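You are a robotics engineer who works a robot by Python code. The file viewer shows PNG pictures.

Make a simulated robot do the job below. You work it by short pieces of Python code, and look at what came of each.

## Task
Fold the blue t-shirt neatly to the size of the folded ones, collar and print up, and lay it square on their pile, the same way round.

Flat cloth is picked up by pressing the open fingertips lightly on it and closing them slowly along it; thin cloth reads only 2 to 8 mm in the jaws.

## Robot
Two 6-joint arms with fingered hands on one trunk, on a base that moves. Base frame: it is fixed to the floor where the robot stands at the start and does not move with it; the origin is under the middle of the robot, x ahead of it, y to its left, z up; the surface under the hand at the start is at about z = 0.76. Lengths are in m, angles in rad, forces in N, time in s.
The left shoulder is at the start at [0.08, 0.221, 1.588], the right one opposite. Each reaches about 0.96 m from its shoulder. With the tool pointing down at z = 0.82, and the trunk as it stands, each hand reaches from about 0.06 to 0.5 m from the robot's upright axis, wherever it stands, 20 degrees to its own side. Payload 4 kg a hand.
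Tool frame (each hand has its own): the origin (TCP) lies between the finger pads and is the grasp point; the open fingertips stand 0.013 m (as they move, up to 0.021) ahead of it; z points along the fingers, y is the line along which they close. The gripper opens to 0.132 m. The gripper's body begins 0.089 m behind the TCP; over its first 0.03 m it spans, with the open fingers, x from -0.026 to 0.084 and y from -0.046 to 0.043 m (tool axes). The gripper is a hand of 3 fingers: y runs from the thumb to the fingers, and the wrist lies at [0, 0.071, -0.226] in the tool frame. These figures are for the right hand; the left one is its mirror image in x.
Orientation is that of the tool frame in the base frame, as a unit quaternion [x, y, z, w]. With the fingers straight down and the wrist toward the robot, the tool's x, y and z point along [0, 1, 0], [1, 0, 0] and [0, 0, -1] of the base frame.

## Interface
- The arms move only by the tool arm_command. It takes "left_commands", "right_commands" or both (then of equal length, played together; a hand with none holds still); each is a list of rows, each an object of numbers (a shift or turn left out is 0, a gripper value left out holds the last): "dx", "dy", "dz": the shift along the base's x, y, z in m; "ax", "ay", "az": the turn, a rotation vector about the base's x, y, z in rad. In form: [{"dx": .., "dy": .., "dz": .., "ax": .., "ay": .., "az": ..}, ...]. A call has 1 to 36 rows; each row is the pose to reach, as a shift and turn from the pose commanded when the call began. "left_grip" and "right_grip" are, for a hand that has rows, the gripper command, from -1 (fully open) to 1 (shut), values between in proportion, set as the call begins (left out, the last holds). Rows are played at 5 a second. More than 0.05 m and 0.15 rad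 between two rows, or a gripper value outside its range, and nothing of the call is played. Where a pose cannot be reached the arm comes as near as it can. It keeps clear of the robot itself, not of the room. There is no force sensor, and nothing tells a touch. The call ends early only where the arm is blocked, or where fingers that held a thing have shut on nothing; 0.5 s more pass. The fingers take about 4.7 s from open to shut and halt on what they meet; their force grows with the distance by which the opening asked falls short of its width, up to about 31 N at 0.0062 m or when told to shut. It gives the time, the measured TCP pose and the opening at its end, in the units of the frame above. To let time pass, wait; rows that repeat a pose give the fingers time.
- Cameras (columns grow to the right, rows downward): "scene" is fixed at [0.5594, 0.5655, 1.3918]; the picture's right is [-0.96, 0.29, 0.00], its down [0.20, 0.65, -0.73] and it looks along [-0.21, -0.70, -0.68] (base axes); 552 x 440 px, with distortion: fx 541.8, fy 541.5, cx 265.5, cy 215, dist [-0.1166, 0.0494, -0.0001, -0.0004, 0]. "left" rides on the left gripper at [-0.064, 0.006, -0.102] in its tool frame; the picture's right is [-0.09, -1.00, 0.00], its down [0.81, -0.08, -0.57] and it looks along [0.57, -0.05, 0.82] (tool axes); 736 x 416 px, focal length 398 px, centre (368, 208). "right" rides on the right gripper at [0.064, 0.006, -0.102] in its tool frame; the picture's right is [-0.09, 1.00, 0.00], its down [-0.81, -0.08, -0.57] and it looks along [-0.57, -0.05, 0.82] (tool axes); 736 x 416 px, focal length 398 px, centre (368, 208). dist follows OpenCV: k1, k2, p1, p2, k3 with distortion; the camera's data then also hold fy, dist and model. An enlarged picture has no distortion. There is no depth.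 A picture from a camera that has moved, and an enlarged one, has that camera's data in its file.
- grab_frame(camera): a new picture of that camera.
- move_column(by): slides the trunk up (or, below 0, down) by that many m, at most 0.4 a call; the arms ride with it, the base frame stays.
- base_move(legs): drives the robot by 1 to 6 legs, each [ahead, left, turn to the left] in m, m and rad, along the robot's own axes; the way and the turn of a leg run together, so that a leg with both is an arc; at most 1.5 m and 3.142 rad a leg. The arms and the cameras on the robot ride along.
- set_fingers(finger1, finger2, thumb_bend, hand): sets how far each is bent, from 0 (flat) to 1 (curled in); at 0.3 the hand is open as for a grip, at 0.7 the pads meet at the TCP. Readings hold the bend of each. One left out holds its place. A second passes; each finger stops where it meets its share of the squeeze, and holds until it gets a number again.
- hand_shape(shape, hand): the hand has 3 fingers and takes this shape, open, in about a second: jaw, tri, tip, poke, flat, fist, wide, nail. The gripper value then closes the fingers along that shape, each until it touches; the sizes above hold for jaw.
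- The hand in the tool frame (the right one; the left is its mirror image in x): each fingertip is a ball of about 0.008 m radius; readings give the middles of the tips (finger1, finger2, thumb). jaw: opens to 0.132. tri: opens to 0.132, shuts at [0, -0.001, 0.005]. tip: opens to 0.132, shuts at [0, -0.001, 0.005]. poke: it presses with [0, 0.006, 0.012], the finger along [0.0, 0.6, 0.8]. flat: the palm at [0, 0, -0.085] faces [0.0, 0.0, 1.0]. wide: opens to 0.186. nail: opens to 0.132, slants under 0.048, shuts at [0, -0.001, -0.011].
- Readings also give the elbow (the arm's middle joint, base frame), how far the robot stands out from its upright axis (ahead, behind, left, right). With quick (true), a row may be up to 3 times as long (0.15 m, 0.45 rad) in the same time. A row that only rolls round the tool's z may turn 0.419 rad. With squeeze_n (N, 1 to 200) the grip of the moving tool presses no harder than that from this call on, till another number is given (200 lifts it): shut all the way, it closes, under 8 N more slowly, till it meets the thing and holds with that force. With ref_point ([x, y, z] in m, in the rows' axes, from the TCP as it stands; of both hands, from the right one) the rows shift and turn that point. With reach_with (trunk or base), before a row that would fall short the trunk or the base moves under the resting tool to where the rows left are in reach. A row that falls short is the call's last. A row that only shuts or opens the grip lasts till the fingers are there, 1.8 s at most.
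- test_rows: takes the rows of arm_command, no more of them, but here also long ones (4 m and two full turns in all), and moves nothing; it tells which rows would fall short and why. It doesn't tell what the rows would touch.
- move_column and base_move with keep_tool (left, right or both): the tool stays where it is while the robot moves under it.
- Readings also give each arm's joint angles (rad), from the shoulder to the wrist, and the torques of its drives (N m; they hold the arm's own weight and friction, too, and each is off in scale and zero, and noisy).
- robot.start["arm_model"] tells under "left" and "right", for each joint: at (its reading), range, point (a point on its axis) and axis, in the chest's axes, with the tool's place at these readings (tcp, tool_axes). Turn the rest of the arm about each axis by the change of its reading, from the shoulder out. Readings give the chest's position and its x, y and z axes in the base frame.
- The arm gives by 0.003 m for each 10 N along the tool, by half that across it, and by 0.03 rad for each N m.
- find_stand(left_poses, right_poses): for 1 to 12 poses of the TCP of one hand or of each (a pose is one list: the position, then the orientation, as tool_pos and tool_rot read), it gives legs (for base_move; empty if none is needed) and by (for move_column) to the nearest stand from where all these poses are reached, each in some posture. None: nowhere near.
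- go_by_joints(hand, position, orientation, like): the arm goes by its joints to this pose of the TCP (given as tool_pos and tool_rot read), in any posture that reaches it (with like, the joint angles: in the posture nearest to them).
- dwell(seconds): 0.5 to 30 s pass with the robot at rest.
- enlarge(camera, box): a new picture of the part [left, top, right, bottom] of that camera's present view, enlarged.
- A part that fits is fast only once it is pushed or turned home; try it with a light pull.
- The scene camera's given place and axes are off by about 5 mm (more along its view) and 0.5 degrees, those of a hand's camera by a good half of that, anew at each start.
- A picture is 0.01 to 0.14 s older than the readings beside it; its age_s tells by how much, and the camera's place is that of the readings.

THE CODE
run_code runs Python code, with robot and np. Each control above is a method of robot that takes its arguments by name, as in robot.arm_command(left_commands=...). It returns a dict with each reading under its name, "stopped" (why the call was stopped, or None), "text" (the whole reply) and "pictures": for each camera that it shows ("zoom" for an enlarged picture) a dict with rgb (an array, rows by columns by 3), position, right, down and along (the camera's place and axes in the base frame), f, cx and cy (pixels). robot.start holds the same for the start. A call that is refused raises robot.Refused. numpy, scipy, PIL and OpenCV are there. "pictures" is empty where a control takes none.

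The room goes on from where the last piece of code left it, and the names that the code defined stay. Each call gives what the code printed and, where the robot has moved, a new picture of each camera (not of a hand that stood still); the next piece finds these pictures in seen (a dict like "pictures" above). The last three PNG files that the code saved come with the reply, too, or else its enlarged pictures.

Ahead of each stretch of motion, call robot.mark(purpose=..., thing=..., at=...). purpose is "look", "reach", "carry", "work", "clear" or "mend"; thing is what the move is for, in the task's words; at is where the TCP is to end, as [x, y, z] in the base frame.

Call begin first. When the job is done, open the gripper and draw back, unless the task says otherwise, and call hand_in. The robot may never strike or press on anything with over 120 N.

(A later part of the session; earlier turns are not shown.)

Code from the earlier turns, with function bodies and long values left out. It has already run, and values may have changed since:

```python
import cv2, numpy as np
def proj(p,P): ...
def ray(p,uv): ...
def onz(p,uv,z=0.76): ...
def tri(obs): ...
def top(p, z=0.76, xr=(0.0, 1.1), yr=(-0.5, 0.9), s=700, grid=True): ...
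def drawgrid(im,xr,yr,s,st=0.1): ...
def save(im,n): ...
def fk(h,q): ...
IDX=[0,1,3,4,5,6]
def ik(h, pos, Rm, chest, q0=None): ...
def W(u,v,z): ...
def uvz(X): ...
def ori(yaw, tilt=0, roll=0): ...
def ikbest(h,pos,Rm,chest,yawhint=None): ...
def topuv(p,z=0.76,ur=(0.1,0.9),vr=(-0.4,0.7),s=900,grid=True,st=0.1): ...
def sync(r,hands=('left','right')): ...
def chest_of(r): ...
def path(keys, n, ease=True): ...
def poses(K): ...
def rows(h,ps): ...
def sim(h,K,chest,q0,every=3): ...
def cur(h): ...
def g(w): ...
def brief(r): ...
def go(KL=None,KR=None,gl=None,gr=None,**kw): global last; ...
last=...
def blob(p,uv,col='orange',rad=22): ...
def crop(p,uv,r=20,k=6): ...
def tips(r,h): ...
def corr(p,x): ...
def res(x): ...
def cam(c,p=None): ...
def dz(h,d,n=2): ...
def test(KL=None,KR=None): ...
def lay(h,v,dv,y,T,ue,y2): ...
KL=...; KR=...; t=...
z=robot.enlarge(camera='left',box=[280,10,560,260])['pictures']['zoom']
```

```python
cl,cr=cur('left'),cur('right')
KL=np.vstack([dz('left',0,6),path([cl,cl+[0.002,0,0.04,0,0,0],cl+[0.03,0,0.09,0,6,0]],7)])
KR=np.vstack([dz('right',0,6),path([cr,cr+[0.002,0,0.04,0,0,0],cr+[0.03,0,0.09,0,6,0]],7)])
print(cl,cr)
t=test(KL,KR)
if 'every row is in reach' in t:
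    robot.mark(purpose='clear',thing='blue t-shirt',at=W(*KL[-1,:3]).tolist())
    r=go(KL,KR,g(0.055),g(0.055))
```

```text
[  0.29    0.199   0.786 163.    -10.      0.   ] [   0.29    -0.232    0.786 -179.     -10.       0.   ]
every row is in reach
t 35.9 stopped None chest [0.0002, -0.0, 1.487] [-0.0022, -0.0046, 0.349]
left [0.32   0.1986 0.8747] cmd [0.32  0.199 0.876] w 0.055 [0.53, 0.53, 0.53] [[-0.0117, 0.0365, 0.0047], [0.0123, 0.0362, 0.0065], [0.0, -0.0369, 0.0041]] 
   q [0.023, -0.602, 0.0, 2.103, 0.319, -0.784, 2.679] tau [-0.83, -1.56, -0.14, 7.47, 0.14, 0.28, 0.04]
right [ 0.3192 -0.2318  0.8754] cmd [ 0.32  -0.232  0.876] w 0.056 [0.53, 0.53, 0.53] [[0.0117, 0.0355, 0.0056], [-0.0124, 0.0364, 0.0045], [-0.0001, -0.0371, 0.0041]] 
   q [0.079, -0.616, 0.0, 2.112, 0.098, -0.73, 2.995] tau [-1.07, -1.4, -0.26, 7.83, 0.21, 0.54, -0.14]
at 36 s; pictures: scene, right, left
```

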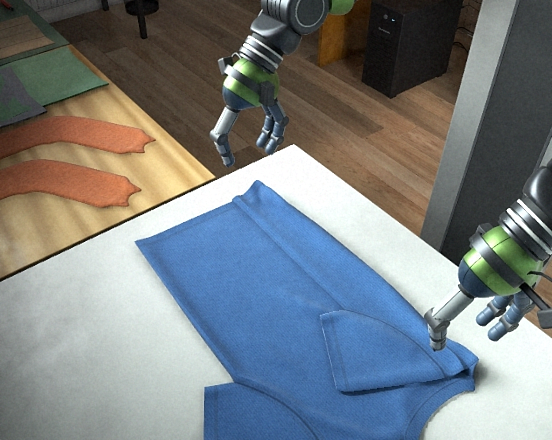

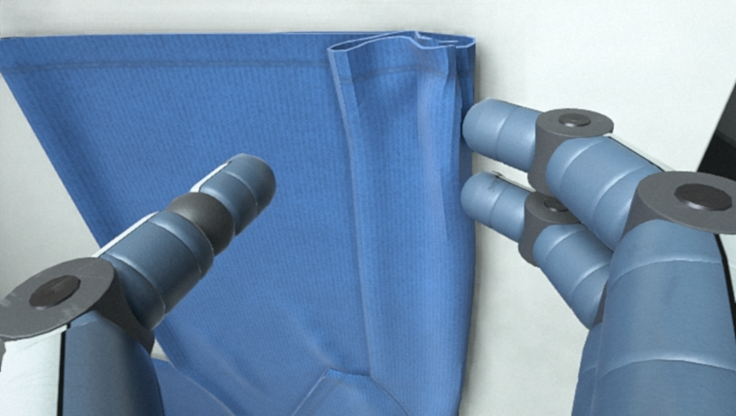

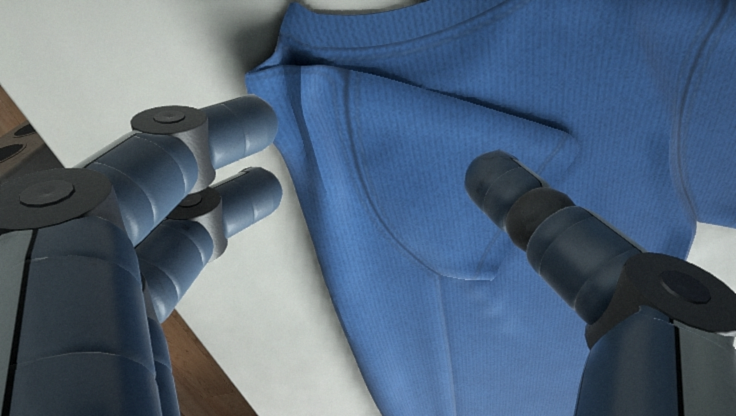

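```python
P6=dict(seen)
save(topuv(cam('scene'),0.768,(0.2,0.7),(-0.32,0.3),1600,st=0.05),'a.png')
save(np.hstack([topuv(cam('left'),0.768,(0.2,0.65),(-0.05,0.3),1500,st=0.05),topuv(cam('right'),0.768,(0.2,0.65),(-0.3,0.05),1500,st=0.05)]),'b.png')
z=robot.enlarge(camera='right',box=[300,10,500,130])['pictures']['zoom']; save(z['rgb'],'c.png')
```

```text
at 36 s; pictures: a.png, b.png, c.png
```

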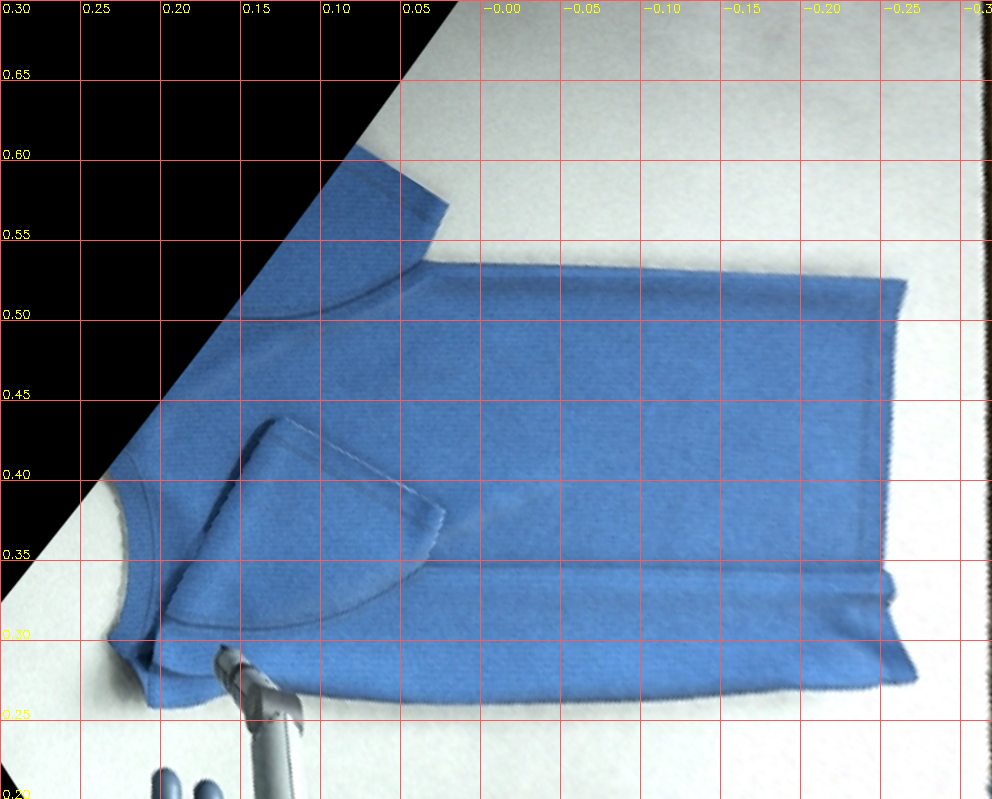

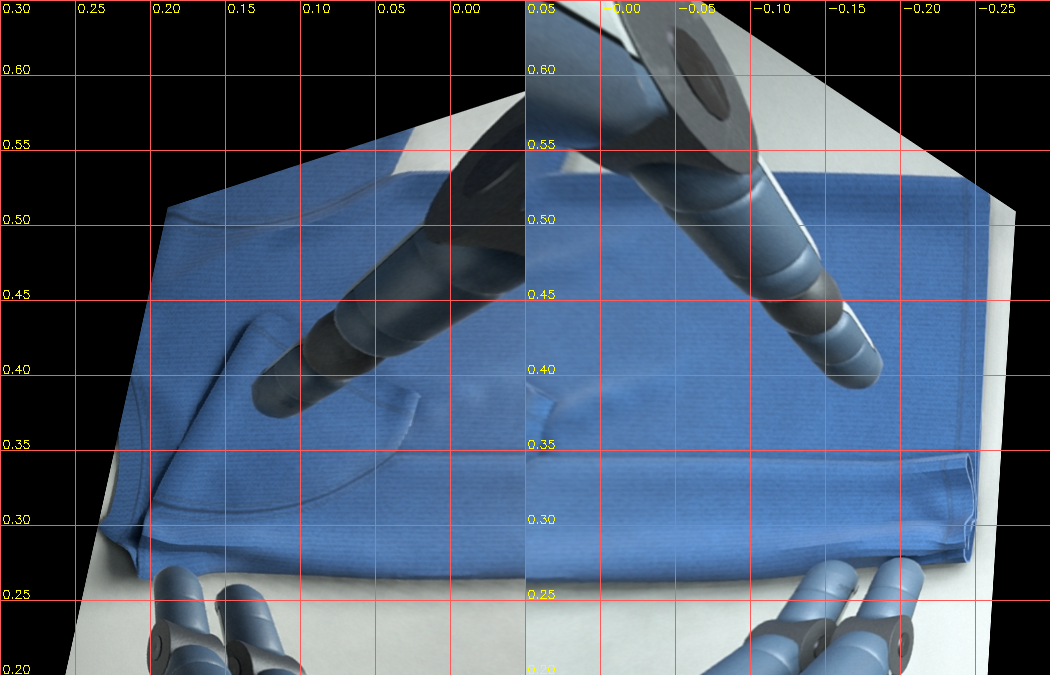

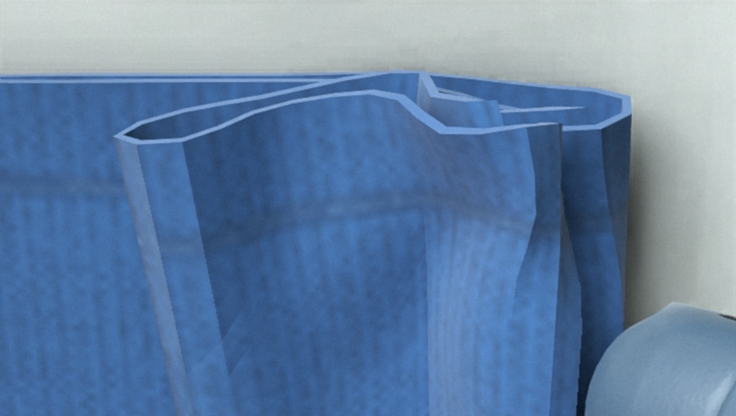

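```python
def tcp_from_F(F,yaw,half):
    y=np.array([np.cos(np.radians(yaw)),np.sin(np.radians(yaw))]); return np.array(F)-half*y
FL,yL=(0.582,0.108),160; FR,yR=(0.493,-0.238),-173
a=tcp_from_F(FL,yL,0.0305); b=tcp_from_F(FR,yR,0.0305)
KL=path([cur('left'),(0.5,0.135,0.875,161,-1),(a[0],a[1],0.83,yL)],12)
KR=path([cur('right'),(0.45,-0.234,0.87,-175,-1),(b[0],b[1],0.83,yR)],12)
t=test(KL,KR)
if 'every row is in reach' in t:
    robot.mark(purpose='reach',thing='blue t-shirt',at=W(a[0],a[1],0.776).tolist())
    r=go(KL,KR,g(0.045),g(0.045))
```

```text
every row is in reach
t 39.5 stopped None chest [0.0033, 0.0007, 1.487] [-0.0022, -0.0046, 0.349]
left [0.6109 0.0974 0.8288] cmd [0.6107 0.0976 0.83  ] w 0.0445 [0.57, 0.57, 0.57] [[-0.0122, 0.0304, 0.0052], [0.0119, 0.0307, 0.0048], [-0.0002, -0.0317, 0.0046]] 
   q [-0.211, 0.272, 0.0, 1.173, 0.126, -0.75, 2.946] tau [0.62, 13.75, 0.1, 7.69, 0.12, 0.32, -0.06]
right [ 0.523  -0.234   0.8299] cmd [ 0.5233 -0.2343  0.83  ] w 0.0451 [0.56, 0.56, 0.56] [[0.0125, 0.0302, 0.0051], [-0.0116, 0.0313, 0.0048], [0.0001, -0.0317, 0.0039]] 
   q [0.056, -0.016, 0.0, 1.538, 0.15, -0.838, 2.902] tau [-0.94, 8.27, -0.53, 7.96, 0.19, 0.4, -0.12]
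at 39 s; pictures: scene, right, left
```

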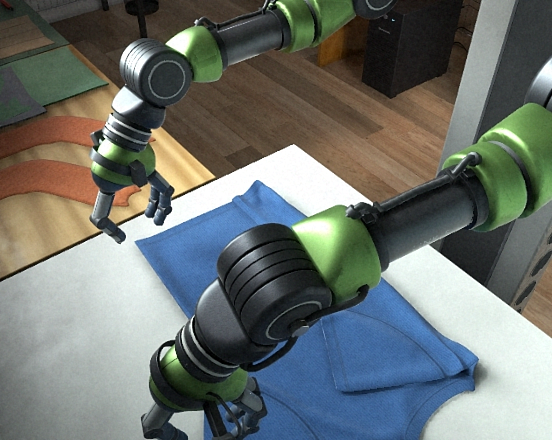

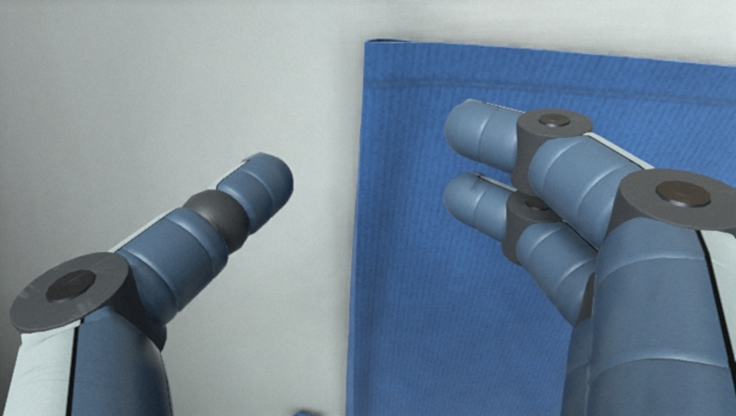

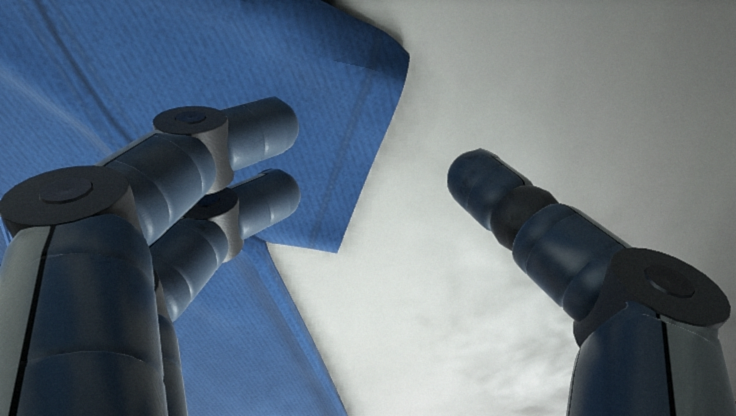

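```python
P7=dict(seen)
def mark_uv(im,pts,ur,vr,s,col=(255,255,0)):
    for p in pts: cv2.circle(im,(int((vr[1]-p[1])*s),int((ur[1]-p[0])*s)),int(0.008*s),col,1)
    return im
A=mark_uv(topuv(cam('left'),0.765,(0.35,0.7),(-0.05,0.25),1800,st=0.05),[uvz(t) for t in tips(last,'left')],(0.35,0.7),(-0.05,0.25),1800)
B=mark_uv(topuv(cam('right'),0.765,(0.35,0.7),(-0.33,-0.03),1800,st=0.05),[uvz(t) for t in tips(last,'right')],(0.35,0.7),(-0.33,-0.03),1800)
save(np.hstack([A,B]),'a.png')
```

```text
at 39 s; pictures: a.png
```

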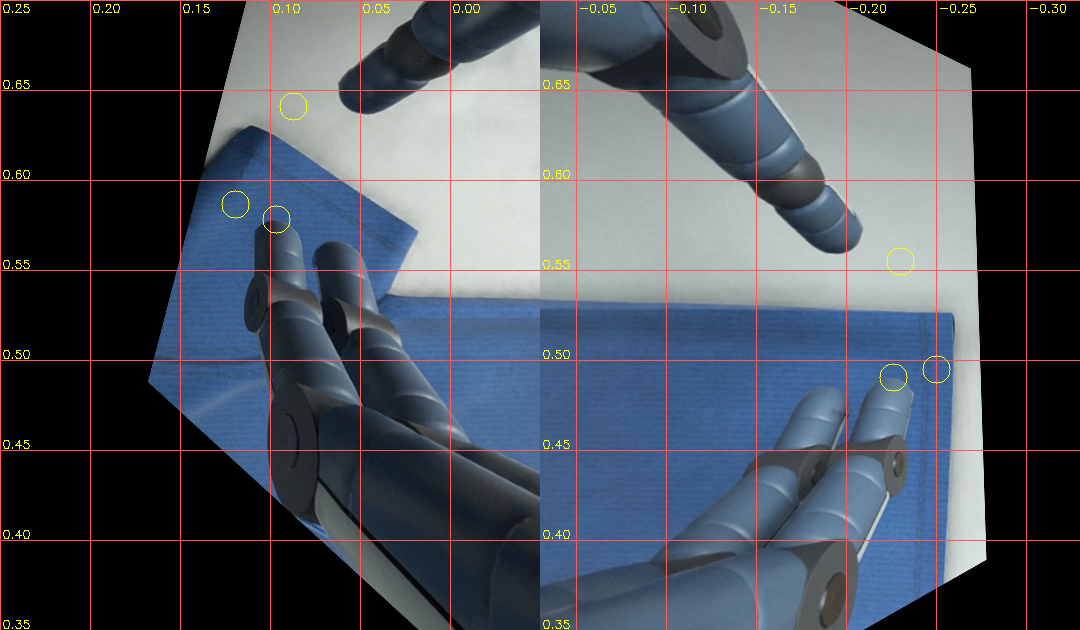

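```python
FL,yL=(0.578,0.103),160; FR,yR=(0.490,-0.238),-173
a=tcp_from_F(FL,yL,0.0305); b=tcp_from_F(FR,yR,0.0305)
a2=tcp_from_F(FL,yL,0.008); b2=tcp_from_F(FR,yR,0.008)
KL=path([cur('left'),(a[0],a[1],0.79,yL,4),(a[0],a[1],0.7725,yL,4)],7)
KR=path([cur('right'),(b[0],b[1],0.79,yR,4),(b[0],b[1],0.772,yR,4)],7)
t=test(KL,KR)
if 'every row is in reach' in t:
    r=go(KL,KR)
    if not r['stopped']:
        robot.mark(purpose='work',thing='blue t-shirt',at=W(a2[0],a2[1],0.776).tolist())
        KL=path([cur('left'),(a2[0],a2[1],0.7735,yL,4)],9,ease=False); KR=path([cur('right'),(b2[0],b2[1],0.773,yR,4)],9,ease=False)
        r=go(np.vstack([KL,KL[-1:]]),np.vstack([KR,KR[-1:]]),1,1)
```

```text
every row is in reach
t 41.4 stopped None chest [0.0014, 0.0001, 1.4871] [-0.0022, -0.0046, 0.349]
left [0.6083 0.0917 0.7755] cmd [0.6067 0.0926 0.7725] w 0.0448 [0.57, 0.57, 0.56] [[-0.0122, 0.0304, 0.0052], [0.0119, 0.0307, 0.0048], [-0.0003, -0.03, 0.0025]] 
   q [-0.227, 0.384, 0.0, 0.852, 0.134, -0.602, 2.932] tau [0.11, 11.14, -0.06, 4.07, -0.02, -0.17, -0.1]
right [ 0.5211 -0.2339  0.7757] cmd [ 0.5203 -0.2343  0.772 ] w 0.0445 [0.56, 0.56, 0.57] [[0.0125, 0.0302, 0.0051], [-0.0116, 0.0313, 0.0048], [-0.0001, -0.0311, 0.0025]] 
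   q [0.051, 0.054, 0.0, 1.306, 0.152, -0.735, 2.889] tau [-0.94, 6.27, -0.21, 3.56, 0.19, 0.12, -0.18]
t 44.2 stopped None chest [0.0013, 0.0001, 1.487] [-0.0022, -0.0046, 0.349]
left [0.5877 0.0994 0.777 ] cmd [0.5855 0.1003 0.7735] w 0.0 [0.71, 0.71, 0.7] [[-0.0121, 0.0033, 0.0062], [0.0124, 0.003, 0.0061], [-0.0006, -0.0088, 0.006]] 
   q [-0.22, 0.302, 0.0, 0.981, 0.129, -0.654, 2.934] tau [0.21, 8.99, -0.09, 2.91, -0.18, -0.53, 0.04]
right [ 0.4987 -0.2373  0.7759] cmd [ 0.4979 -0.237   0.773 ] w 0.0 [0.72, 0.72, 0.7] [[0.0119, 0.0035, 0.005], [-0.0118, 0.0031, 0.0059], [0.0003, -0.009, 0.0038]] 
   q [0.063, -0.003, 0.0, 1.374, 0.157, -0.752, 2.876] tau [-1.05, 7.08, -0.63, 4.32, 0.29, 0.37, -0.27]
at 44 s; pictures: scene, right, left
```

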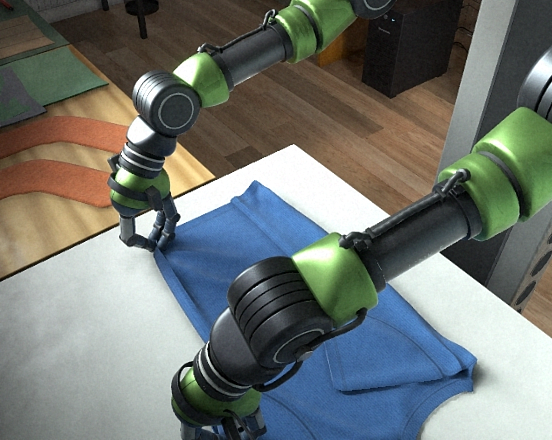

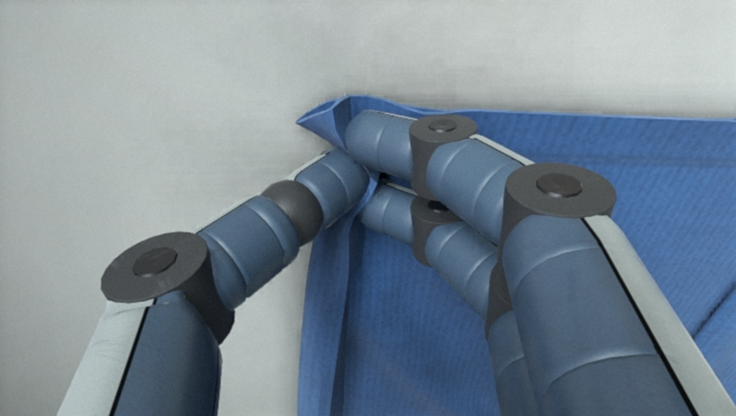

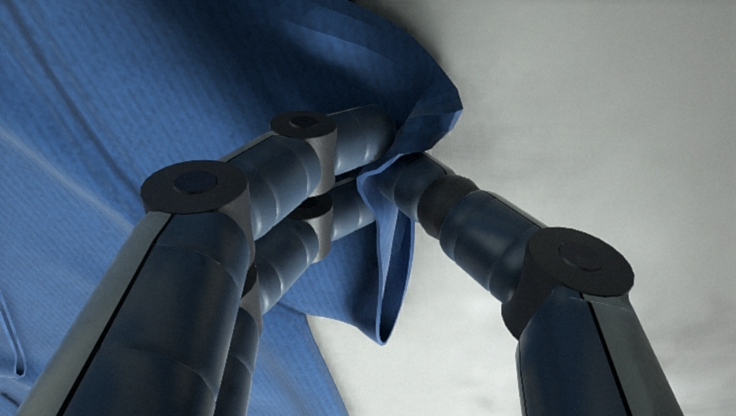

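```python
robot.mark(purpose='work',thing='blue t-shirt',at=W(0.33,0.10,0.79).tolist())
KL=path([cur('left'),(0.565,0.10,0.825,161,2),(0.52,0.102,0.862,162,0),(0.46,0.103,0.876,163,-3)],10)
KR=path([cur('right'),(0.493,-0.237,0.792,-173,2),(0.479,-0.237,0.805,-173,0),(0.46,-0.237,0.81,-173,-3)],10)
t=test(KL,KR)
if 'every row is in reach' in t: r=go(KL,KR)
```

```text
left hand would fall short: row 6, 7, 8, 9, 10 (row 6: joint 6 at its end (1 is at the shoulder); short by 0.024 m and 0.017 rad; no clear posture reaches the last pose from here; it does with the base 0.1 m ahead and 0.0 to the left; it does with the tool turned by [-0.175, -0.192, -0.017] rad about the base axes; with reach_with the robot looks for a place from which the rows are in reach)
at 45 s; pictures: scene
```

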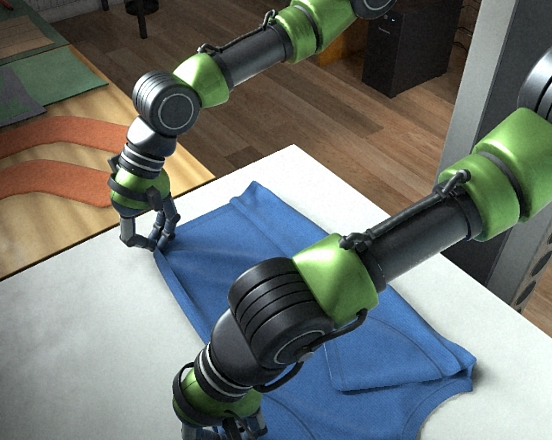

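```python
ch=chest_of(last)
for pos in [(0.46,0.103,0.876),(0.335,0.103,0.795)]:
  for roll in (-30,-15,0,15,30):
    for tilt in (0,-15):
        best=None;q=np.array(last['left_joint angles'])
        for yaw in range(120,215,4):
            q,e=ik('left',W(*pos),ori(yaw,tilt,roll),ch,q)
            if e<5e-4 and q[6]<2.96: best=(yaw,q[IDX].round(2))
            else: 
                if best: break
        print(pos,'roll',roll,'tilt',tilt,best, 'z-axis',uvz(ori(160,tilt,roll)[:,2]).round(2))
```

```text
(0.46, 0.103, 0.876) roll -30 tilt 0 (136, array([-0.53, -0.23,  1.78, -0.32, -0.76,  2.85])) z-axis [ 0.17  0.47 -0.87]
(0.46, 0.103, 0.876) roll -30 tilt -15 (140, array([-0.47, -0.34,  1.8 , -0.22, -0.43,  2.78])) z-axis [ 0.41  0.37 -0.84]
(0.46, 0.103, 0.876) roll -15 tilt 0 (148, array([-0.42, -0.17,  1.79, -0.13, -0.9 ,  2.95])) z-axis [ 0.09  0.24 -0.97]
(0.46, 0.103, 0.876) roll -15 tilt -15 (148, array([-0.36, -0.3 ,  1.84,  0.03, -0.55,  2.79])) z-axis [ 0.33  0.15 -0.93]
(0.46, 0.103, 0.876) roll 0 tilt 0 (152, array([-0.26, -0.13,  1.79,  0.18, -0.98,  2.86])) z-axis [ 0.  0. -1.]
(0.46, 0.103, 0.876) roll 0 tilt -15 (156, array([-0.24, -0.28,  1.84,  0.25, -0.63,  2.83])) z-axis [ 0.24 -0.09 -0.97]
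(0.46, 0.103, 0.876) roll 15 tilt 0 (160, array([-0.11, -0.11,  1.74,  0.42, -1.01,  2.89])) z-axis [-0.09 -0.24 -0.97]
(0.46, 0.103, 0.876) roll 15 tilt -15 (164, array([-0.12, -0.27,  1.81,  0.48, -0.65,  2.87])) z-axis [ 0.16 -0.32 -0.93]
(0.46, 0.103, 0.876) roll 30 tilt 0 (168, array([ 0.02, -0.11,  1.68,  0.67, -1.  ,  2.9 ])) z-axis [-0.17 -0.47 -0.87]
(0.46, 0.103, 0.876) roll 30 tilt -15 (172, array([-0.  , -0.28,  1.76,  0.75, -0.62,  2.86])) z-axis [ 0.08 -0.54 -0.84]
(0.335, 0.103, 0.795) roll -30 tilt 0 (120, array([-0.73, -0.49,  1.72, -0.4 , -0.44,  2.93])) z-axis [ 0.17  0.47 -0.87]
(0.335, 0.103, 0.795) roll -30 tilt -15 (124, array([-0.58, -0.56,  1.68,  0.64, -0.09,  1.87])) z-axis [ 0.41  0.37 -0.84]
(0.335, 0.103, 0.795) roll -15 tilt 0 (136, array([-0.58, -0.43,  1.76, -0.13, -0.6 ,  2.94])) z-axis [ 0.09  0.24 -0.97]
(0.335, 0.103, 0.795) roll -15 tilt -15 (140, array([-0.53, -0.53,  1.74, -0.05, -0.22,  2.88])) z-axis [ 0.33  0.15 -0.93]
(0.335, 0.103, 0.795) roll 0 tilt 0 (148, array([-0.38, -0.41,  1.77,  0.18, -0.68,  2.87])) z-axis [ 0.  0. -1.]
(0.335, 0.103, 0.795) roll 0 tilt -15 (152, array([-0.38, -0.52,  1.75,  0.33, -0.29,  2.76])) z-axis [ 0.24 -0.09 -0.97]
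(0.335, 0.103, 0.795) roll 15 tilt 0 (164, array([-0.2 , -0.41,  1.75,  0.41, -0.68,  2.92])) z-axis [-0.09 -0.24 -0.97]
(0.335, 0.103, 0.795) roll 15 tilt -15 (164, array([-0.21, -0.52,  1.73,  0.71, -0.32,  2.64])) z-axis [ 0.16 -0.32 -0.93]
(0.335, 0.103, 0.795) roll 30 tilt 0 (180, array([-0.02, -0.44,  1.7 ,  0.71, -0.6 ,  2.9 ])) z-axis [-0.17 -0.47 -0.87]
(0.335, 0.103, 0.795) roll 30 tilt -15 (180, array([-0.13, -0.54,  1.68,  1.09, -0.2 ,  2.57])) z-axis [ 0.08 -0.54 -0.84]
at 45 s; pictures: none, as the robot has not moved
```

```python
KL=path([cur('left'),(0.565,0.10,0.825,160,2,5),(0.52,0.102,0.862,161,0,11),(0.46,0.103,0.876,162,-3,17)],10)
t=test(KL,KR)
if 'every row is in reach' in t: r=go(KL,KR)
```

```text
every row is in reach
t 47.1 stopped None chest [0.0018, 0.0005, 1.4869] [-0.0022, -0.0046, 0.349]
left [0.4607 0.1023 0.875 ] cmd [0.46  0.103 0.876] w 0.0 [0.73, 0.73, 0.71] [[-0.0117, 0.0008, 0.0043], [0.0122, -0.0005, 0.0047], [-0.0004, -0.0058, 0.0027]] 
   q [-0.098, -0.157, 0.0, 1.77, 0.457, -0.935, 2.899] tau [0.66, 6.07, -0.35, 7.67, 0.56, 0.25, 0.0]
right [ 0.4596 -0.2363  0.8101] cmd [ 0.46  -0.237  0.81 ] w 0.0 [0.73, 0.72, 0.71] [[0.0123, 0.0019, 0.0039], [-0.0124, 0.0019, 0.005], [-0.0003, -0.0061, 0.0033]] 
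   q [0.084, -0.197, 0.0, 1.646, 0.211, -0.723, 2.829] tau [-0.42, 4.98, -0.59, 7.63, 0.4, 0.69, -0.21]
at 47 s; pictures: scene, right, left
```

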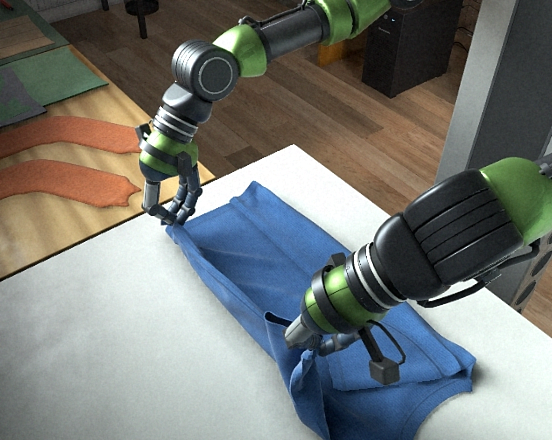

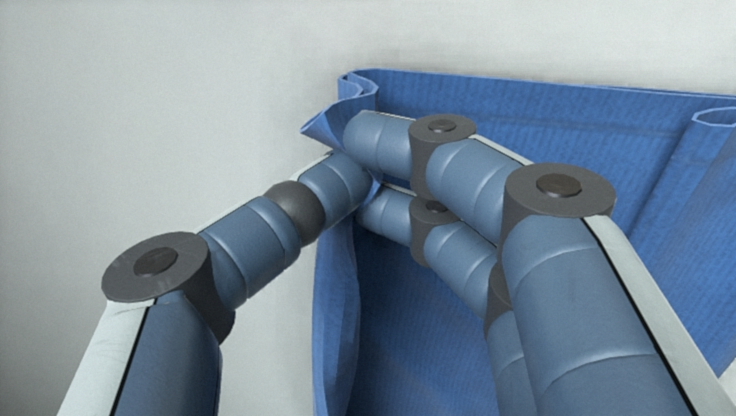

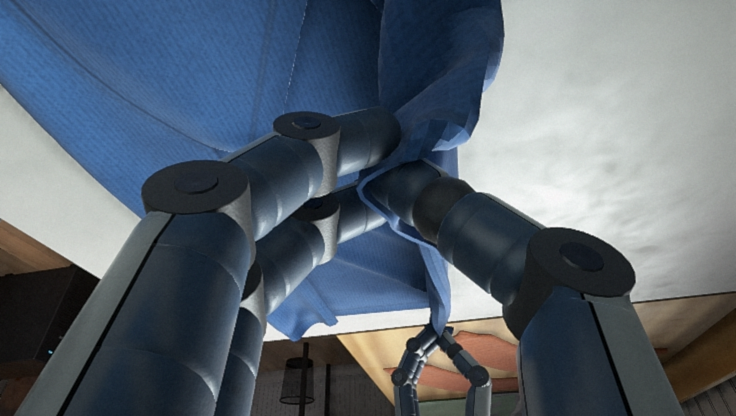

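```python
KL=path([cur('left'),(0.40,0.103,0.86,164,-7,20),(0.357,0.103,0.825,166,-11,21),(0.336,0.103,0.795,167,-13,21)],10)
KR=path([cur('right'),(0.441,-0.237,0.808,-173,-8),(0.427,-0.237,0.80,-173,-14),(0.420,-0.237,0.79,-173,-18)],10)
t=test(KL,KR)
if 'every row is in reach' in t:
    r=go(KL,KR)
```

```text
every row is in reach
t 49.9 stopped None chest [0.0006, 0.0002, 1.487] [-0.0022, -0.0046, 0.349]
left [0.3353 0.1032 0.7945] cmd [0.336 0.103 0.795] w 0.0 [0.73, 0.73, 0.71] [[-0.0117, 0.0008, 0.0043], [0.0122, -0.0005, 0.0047], [-0.0004, -0.0058, 0.0027]] 
   q [-0.127, -0.513, 0.0, 1.721, 0.867, -0.394, 2.552] tau [-0.24, -0.34, -0.08, 6.64, 0.29, 0.2, 0.03]
right [ 0.4185 -0.2368  0.7901] cmd [ 0.42  -0.237  0.79 ] w 0.0 [0.73, 0.72, 0.72] [[0.0123, 0.0019, 0.0039], [-0.0124, 0.0019, 0.005], [-0.0003, -0.0061, 0.0033]] 
   q [0.161, -0.393, 0.0, 1.644, 0.768, -0.349, 2.248] tau [-0.86, 1.26, -0.16, 6.99, 0.42, 0.68, -0.25]
at 50 s; pictures: scene, right, left
```

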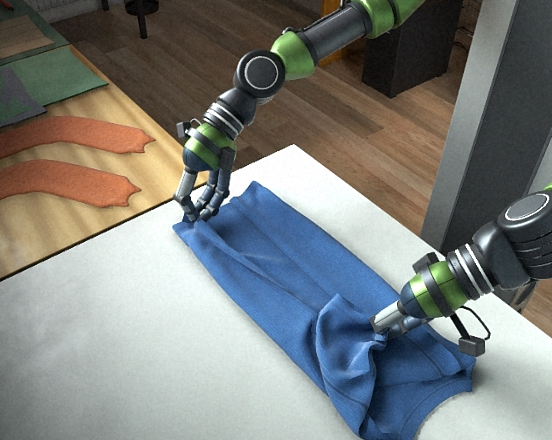

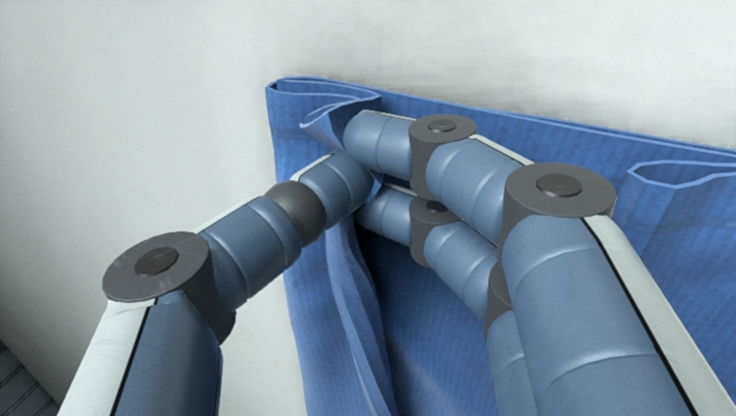

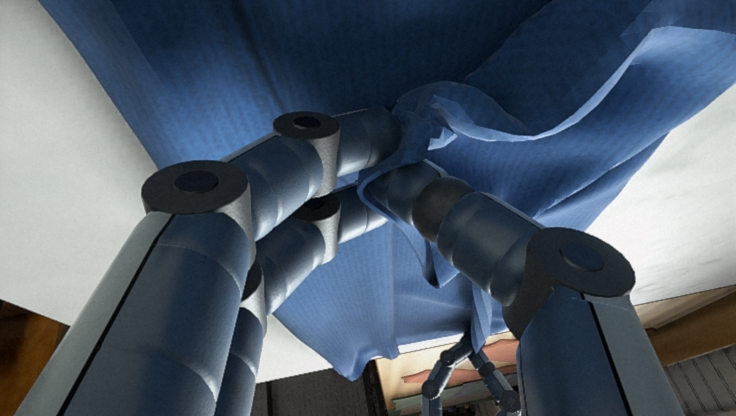

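```python
P8=dict(seen)
save(topuv(cam('scene'),0.768,(0.2,0.6),(-0.32,0.3),1600,st=0.05),'a.png')
save(np.hstack([topuv(cam('left'),0.768,(0.2,0.6),(-0.1,0.25),1500,st=0.05),topuv(cam('right'),0.768,(0.2,0.6),(-0.3,0.05),1500,st=0.05)]),'b.png')
```

```text
at 50 s; pictures: a.png, b.png
```

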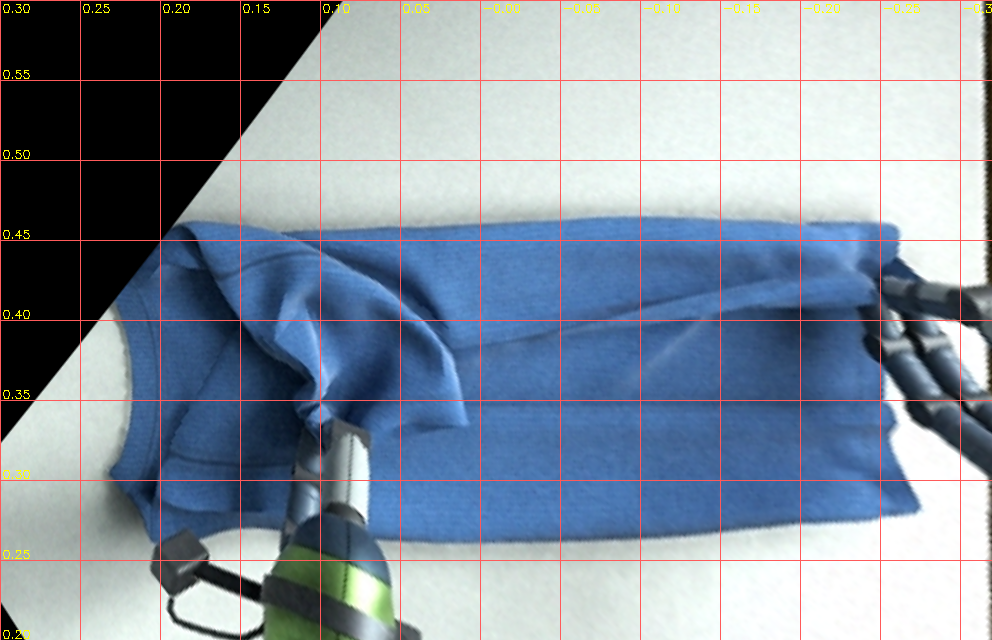

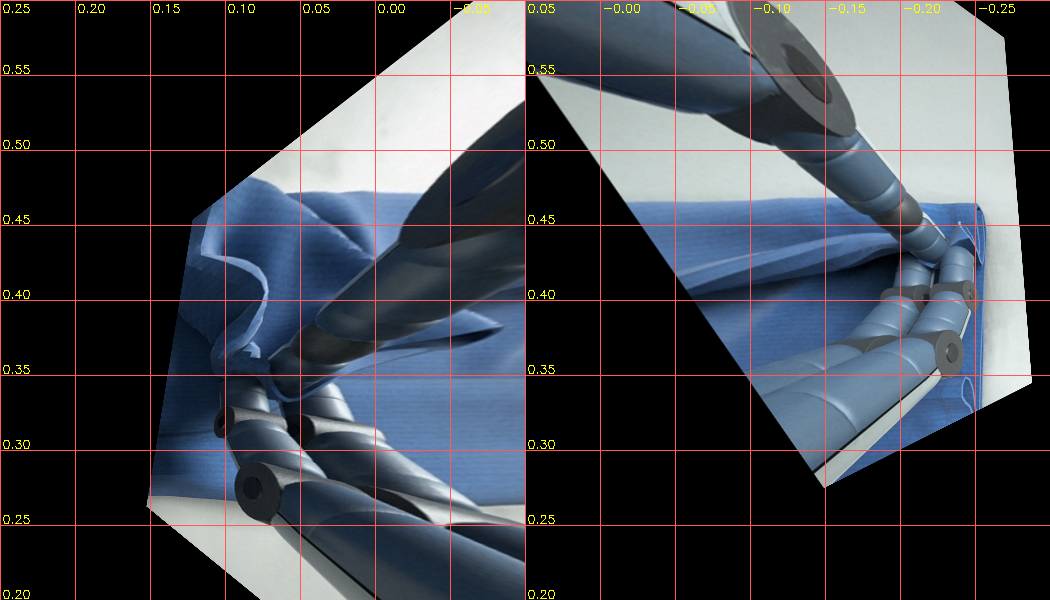

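```python
KL=path([cur('left'),(0.312,0.100,0.792,177,-14,29)],6)
KR=path([cur('right'),(0.402,-0.238,0.787,-175,-22)],6)
t=test(KL,KR)
if 'every row is in reach' in t:
    r=go(KL,KR)
    save(topuv(cam('scene',robot.grab_frame(camera='scene')['pictures']['scene']),0.768,(0.2,0.6),(-0.32,0.3),1600,st=0.05),'a.png')
```

```text
every row is in reach
t 52.5 stopped None chest [0.0004, 0.0001, 1.487] [-0.0022, -0.0046, 0.349]
left [0.3122 0.0994 0.7912] cmd [0.312 0.1   0.792] w 0.0 [0.73, 0.73, 0.71] [[-0.0117, 0.0008, 0.0043], [0.0122, -0.0005, 0.0047], [-0.0004, -0.0058, 0.0027]] 
   q [-0.155, -0.583, 0.0, 1.695, 1.15, -0.22, 2.478] tau [-0.56, -1.49, -0.3, 6.27, 0.27, 0.19, 0.13]
right [ 0.4019 -0.2377  0.7871] cmd [ 0.402 -0.238  0.787] w 0.0 [0.72, 0.72, 0.72] [[0.0123, 0.0019, 0.0039], [-0.0124, 0.0019, 0.005], [-0.0003, -0.0061, 0.0033]] 
   q [0.166, -0.449, 0.0, 1.639, 1.066, -0.253, 1.96] tau [-0.12, 1.02, -0.42, 6.3, 0.46, 0.39, -0.21]
at 53 s; pictures: scene, right, left, a.png
```

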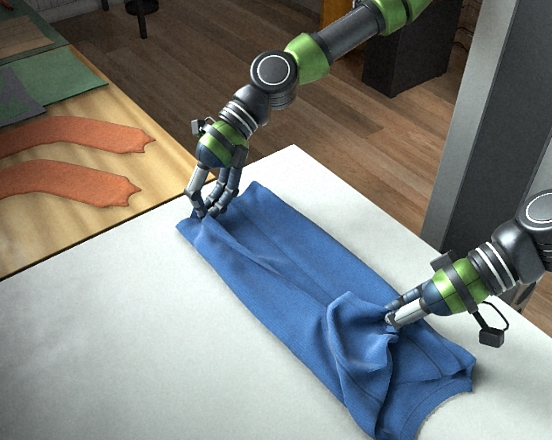

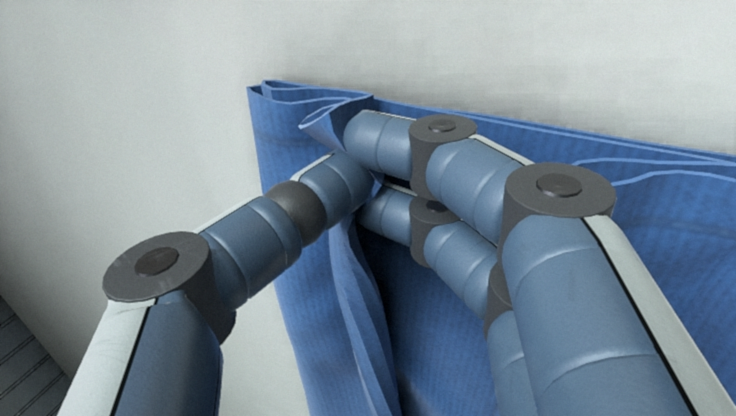

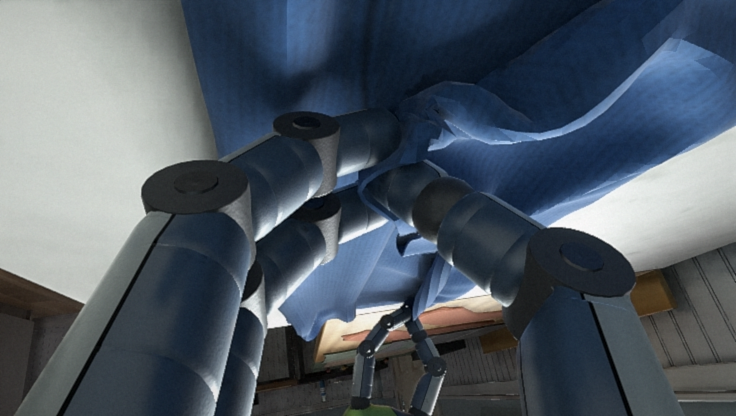

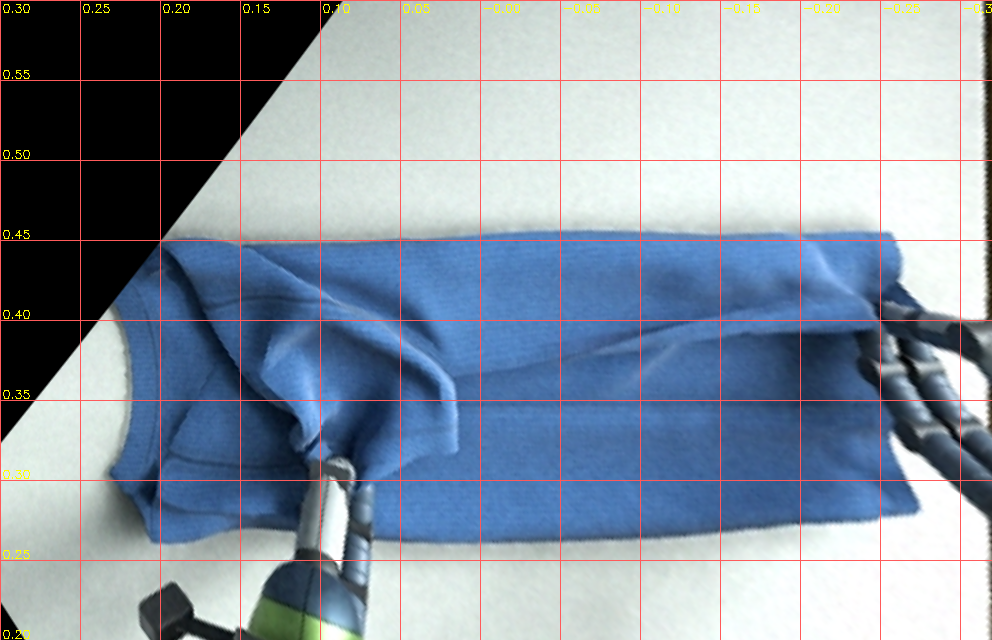

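```python
cl,cr=cur('left'),cur('right')
def rel(c,end):
    K=[c+[0,0,0.002*i,0,0,0] for i in (0,0.5,1.5,3,5,7)]
    return np.vstack([K,path([K[-1],K[-1]+[-0.002,0,0.03,0,0,0],end],8)])
KL=rel(cl,np.array([0.335,0.125,0.89,165,-5,20])); KR=rel(cr,np.array([0.385,-0.238,0.875,-175,-12,0]))
t=test(KL,KR)
if 'every row is in reach' in t:
    robot.mark(purpose='clear',thing='blue t-shirt',at=W(*KL[-1,:3]).tolist())
    r=go(KL,KR,g(0.05),g(0.05))
    save(topuv(cam('scene',robot.grab_frame(camera='scene')['pictures']['scene']),0.768,(0.2,0.6),(-0.32,0.3),1600,st=0.05),'a.png')
```

```text
every row is in reach
t 56.6 stopped None chest [0.0005, 0.0001, 1.487] [-0.0022, -0.0046, 0.349]
left [0.3352 0.1248 0.8889] cmd [0.335 0.125 0.89 ] w 0.0502 [0.55, 0.55, 0.55] [[-0.0114, 0.0331, 0.005], [0.0124, 0.0337, 0.0051], [-0.0003, -0.034, 0.0046]] 
   q [0.0, -0.522, 0.0, 2.059, 0.579, -0.873, 2.8] tau [-0.49, 0.56, -0.21, 7.32, 0.45, 0.2, 0.06]
right [ 0.3847 -0.2381  0.875 ] cmd [ 0.385 -0.238  0.875] w 0.0502 [0.55, 0.54, 0.55] [[0.0118, 0.0327, 0.0048], [-0.0116, 0.0338, 0.0058], [-0.0002, -0.034, 0.004]] 
   q [0.136, -0.504, 0.0, 2.014, 0.284, -0.635, 2.77] tau [0.03, -0.15, -0.21, 7.93, 0.42, 0.64, -0.21]
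at 57 s; pictures: scene, right, left, a.png
```

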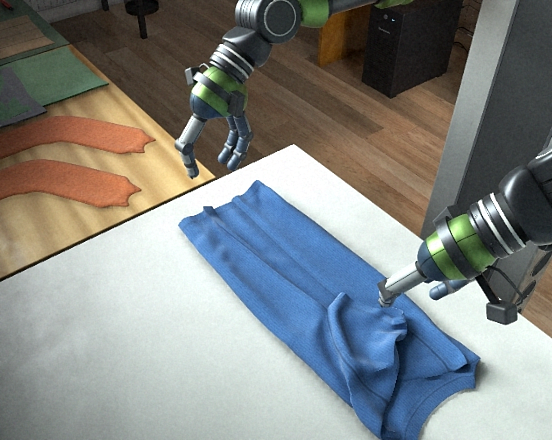

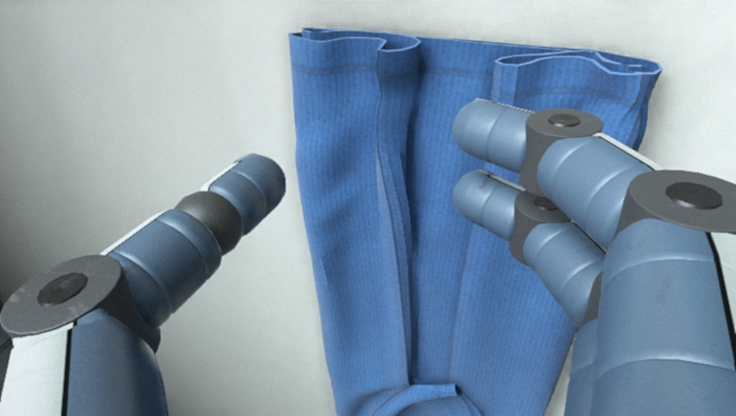

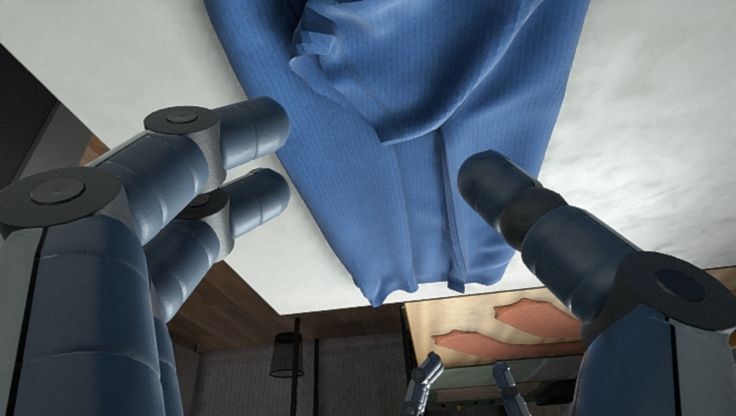

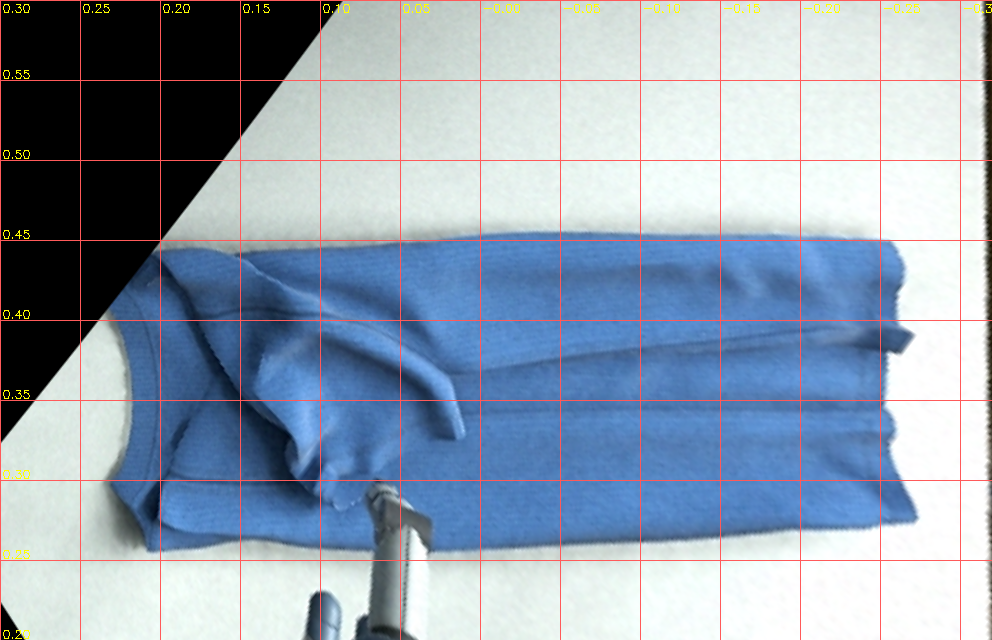

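```python
P9=dict(seen)
z=robot.enlarge(camera='scene',box=[300,270,500,440])['pictures']['zoom']; save(z['rgb'],'a.png'); zs=z
z=robot.enlarge(camera='left',box=[230,0,590,200])['pictures']['zoom']; save(z['rgb'],'b.png'); zl=z
z=robot.enlarge(camera='scene',box=[165,165,295,265])['pictures']['zoom']; save(z['rgb'],'c.png')
```

```text
at 57 s; pictures: a.png, b.png, c.png
```

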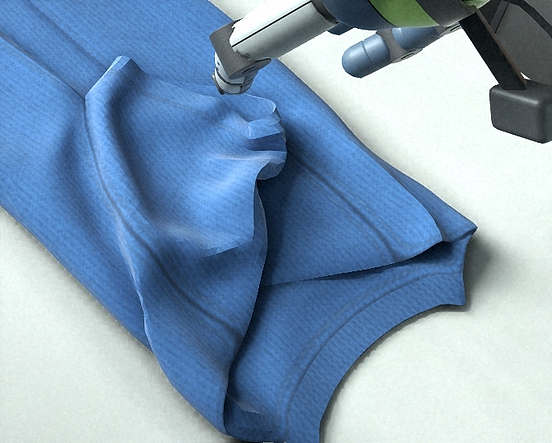

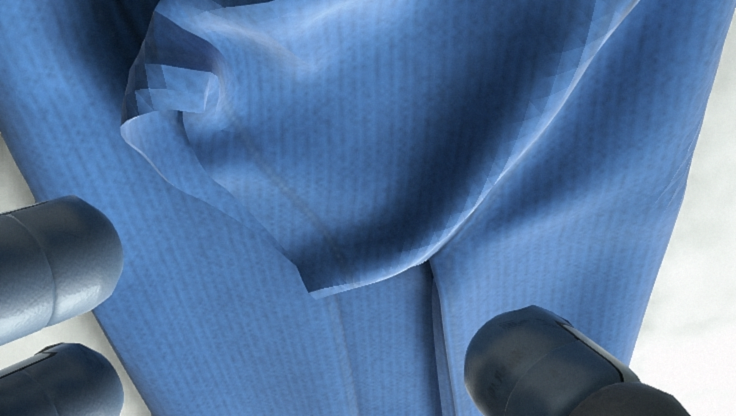

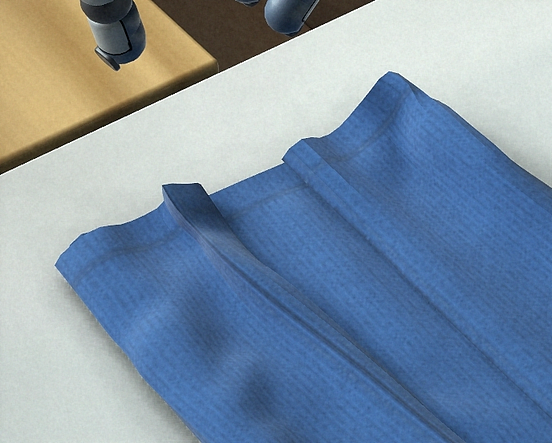

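```python
a=cam('scene',zs);b=cam('left',zl)
print({k:v for k,v in zs.items() if k!='rgb'})
for n,p,q in [('cuff low',(130,57),(310,295)),('crumple',(262,125),(180,90)),('armpit',(85,97),(428,261)),('cuff edge',(275,103),(122,127))]:
    X,e=tri([(a,p),(b,q)]); print(n,uvz(X).round(3),e)
S9=cam('scene',P9['scene']);R9=cam('right',P9['right']);L9=cam('left',P9['left'])
for n,p,q in [('hem corner2',(212,208),(419,39)),('hem fold1',(257,181),(661,66)),('flap1 edge',(232,203),(495,60)),('fold2',(178,227),(289,34))]:
    X,e=tri([(S9,p),(R9,q)]); print(n,uvz(X).round(3),e)
ims=[]
for z in (0.775,0.79):
    ims.append(np.hstack([topuv(S9,z,(0.23,0.48),(-0.05,0.25),1600,st=0.05),topuv(L9,z,(0.23,0.48),(-0.05,0.25),1600,st=0.05)]))
save(np.vstack(ims),'a.png')
```

```text
{'position': array([0.5594, 0.5655, 1.3918]), 'right': array([-0.9567,  0.2909,  0.    ]), 'down': array([ 0.199 ,  0.6545, -0.7294]), 'along': array([-0.2122, -0.6978, -0.6841]), 'f': 1340.4, 'cx': -68.6, 'cy': -136.4, 'age_s': 0.096}
cuff low [0.334 0.023 0.783] [array([-0. ,  0.8]), array([-0.5,  1.1])]
crumple [0.312 0.104 0.788] [array([0.3, 1.5]), array([-0.6,  3.5])]
armpit [0.372 0.027 0.78 ] [array([0.1, 1. ]), array([-0.6,  1.5])]
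cuff edge [0.297 0.098 0.79 ] [array([0.1, 0.8]), array([-0.4,  1.6])]
hem corner2 [ 0.383 -0.254  0.771] [array([0., 0.]), array([-0.1, -0. ])]
hem fold1 [ 0.286 -0.252  0.786] [array([ 1.5, -1.1]), array([-8.6, -2.9])]
flap1 edge [ 0.347 -0.246  0.769] [array([ 0.3, -0.1]), array([-1.1, -0.6])]
fold2 [ 0.451 -0.253  0.766] [array([0.2, 0. ]), array([-0.4, -0.3])]
at 57 s; pictures: a.png
```

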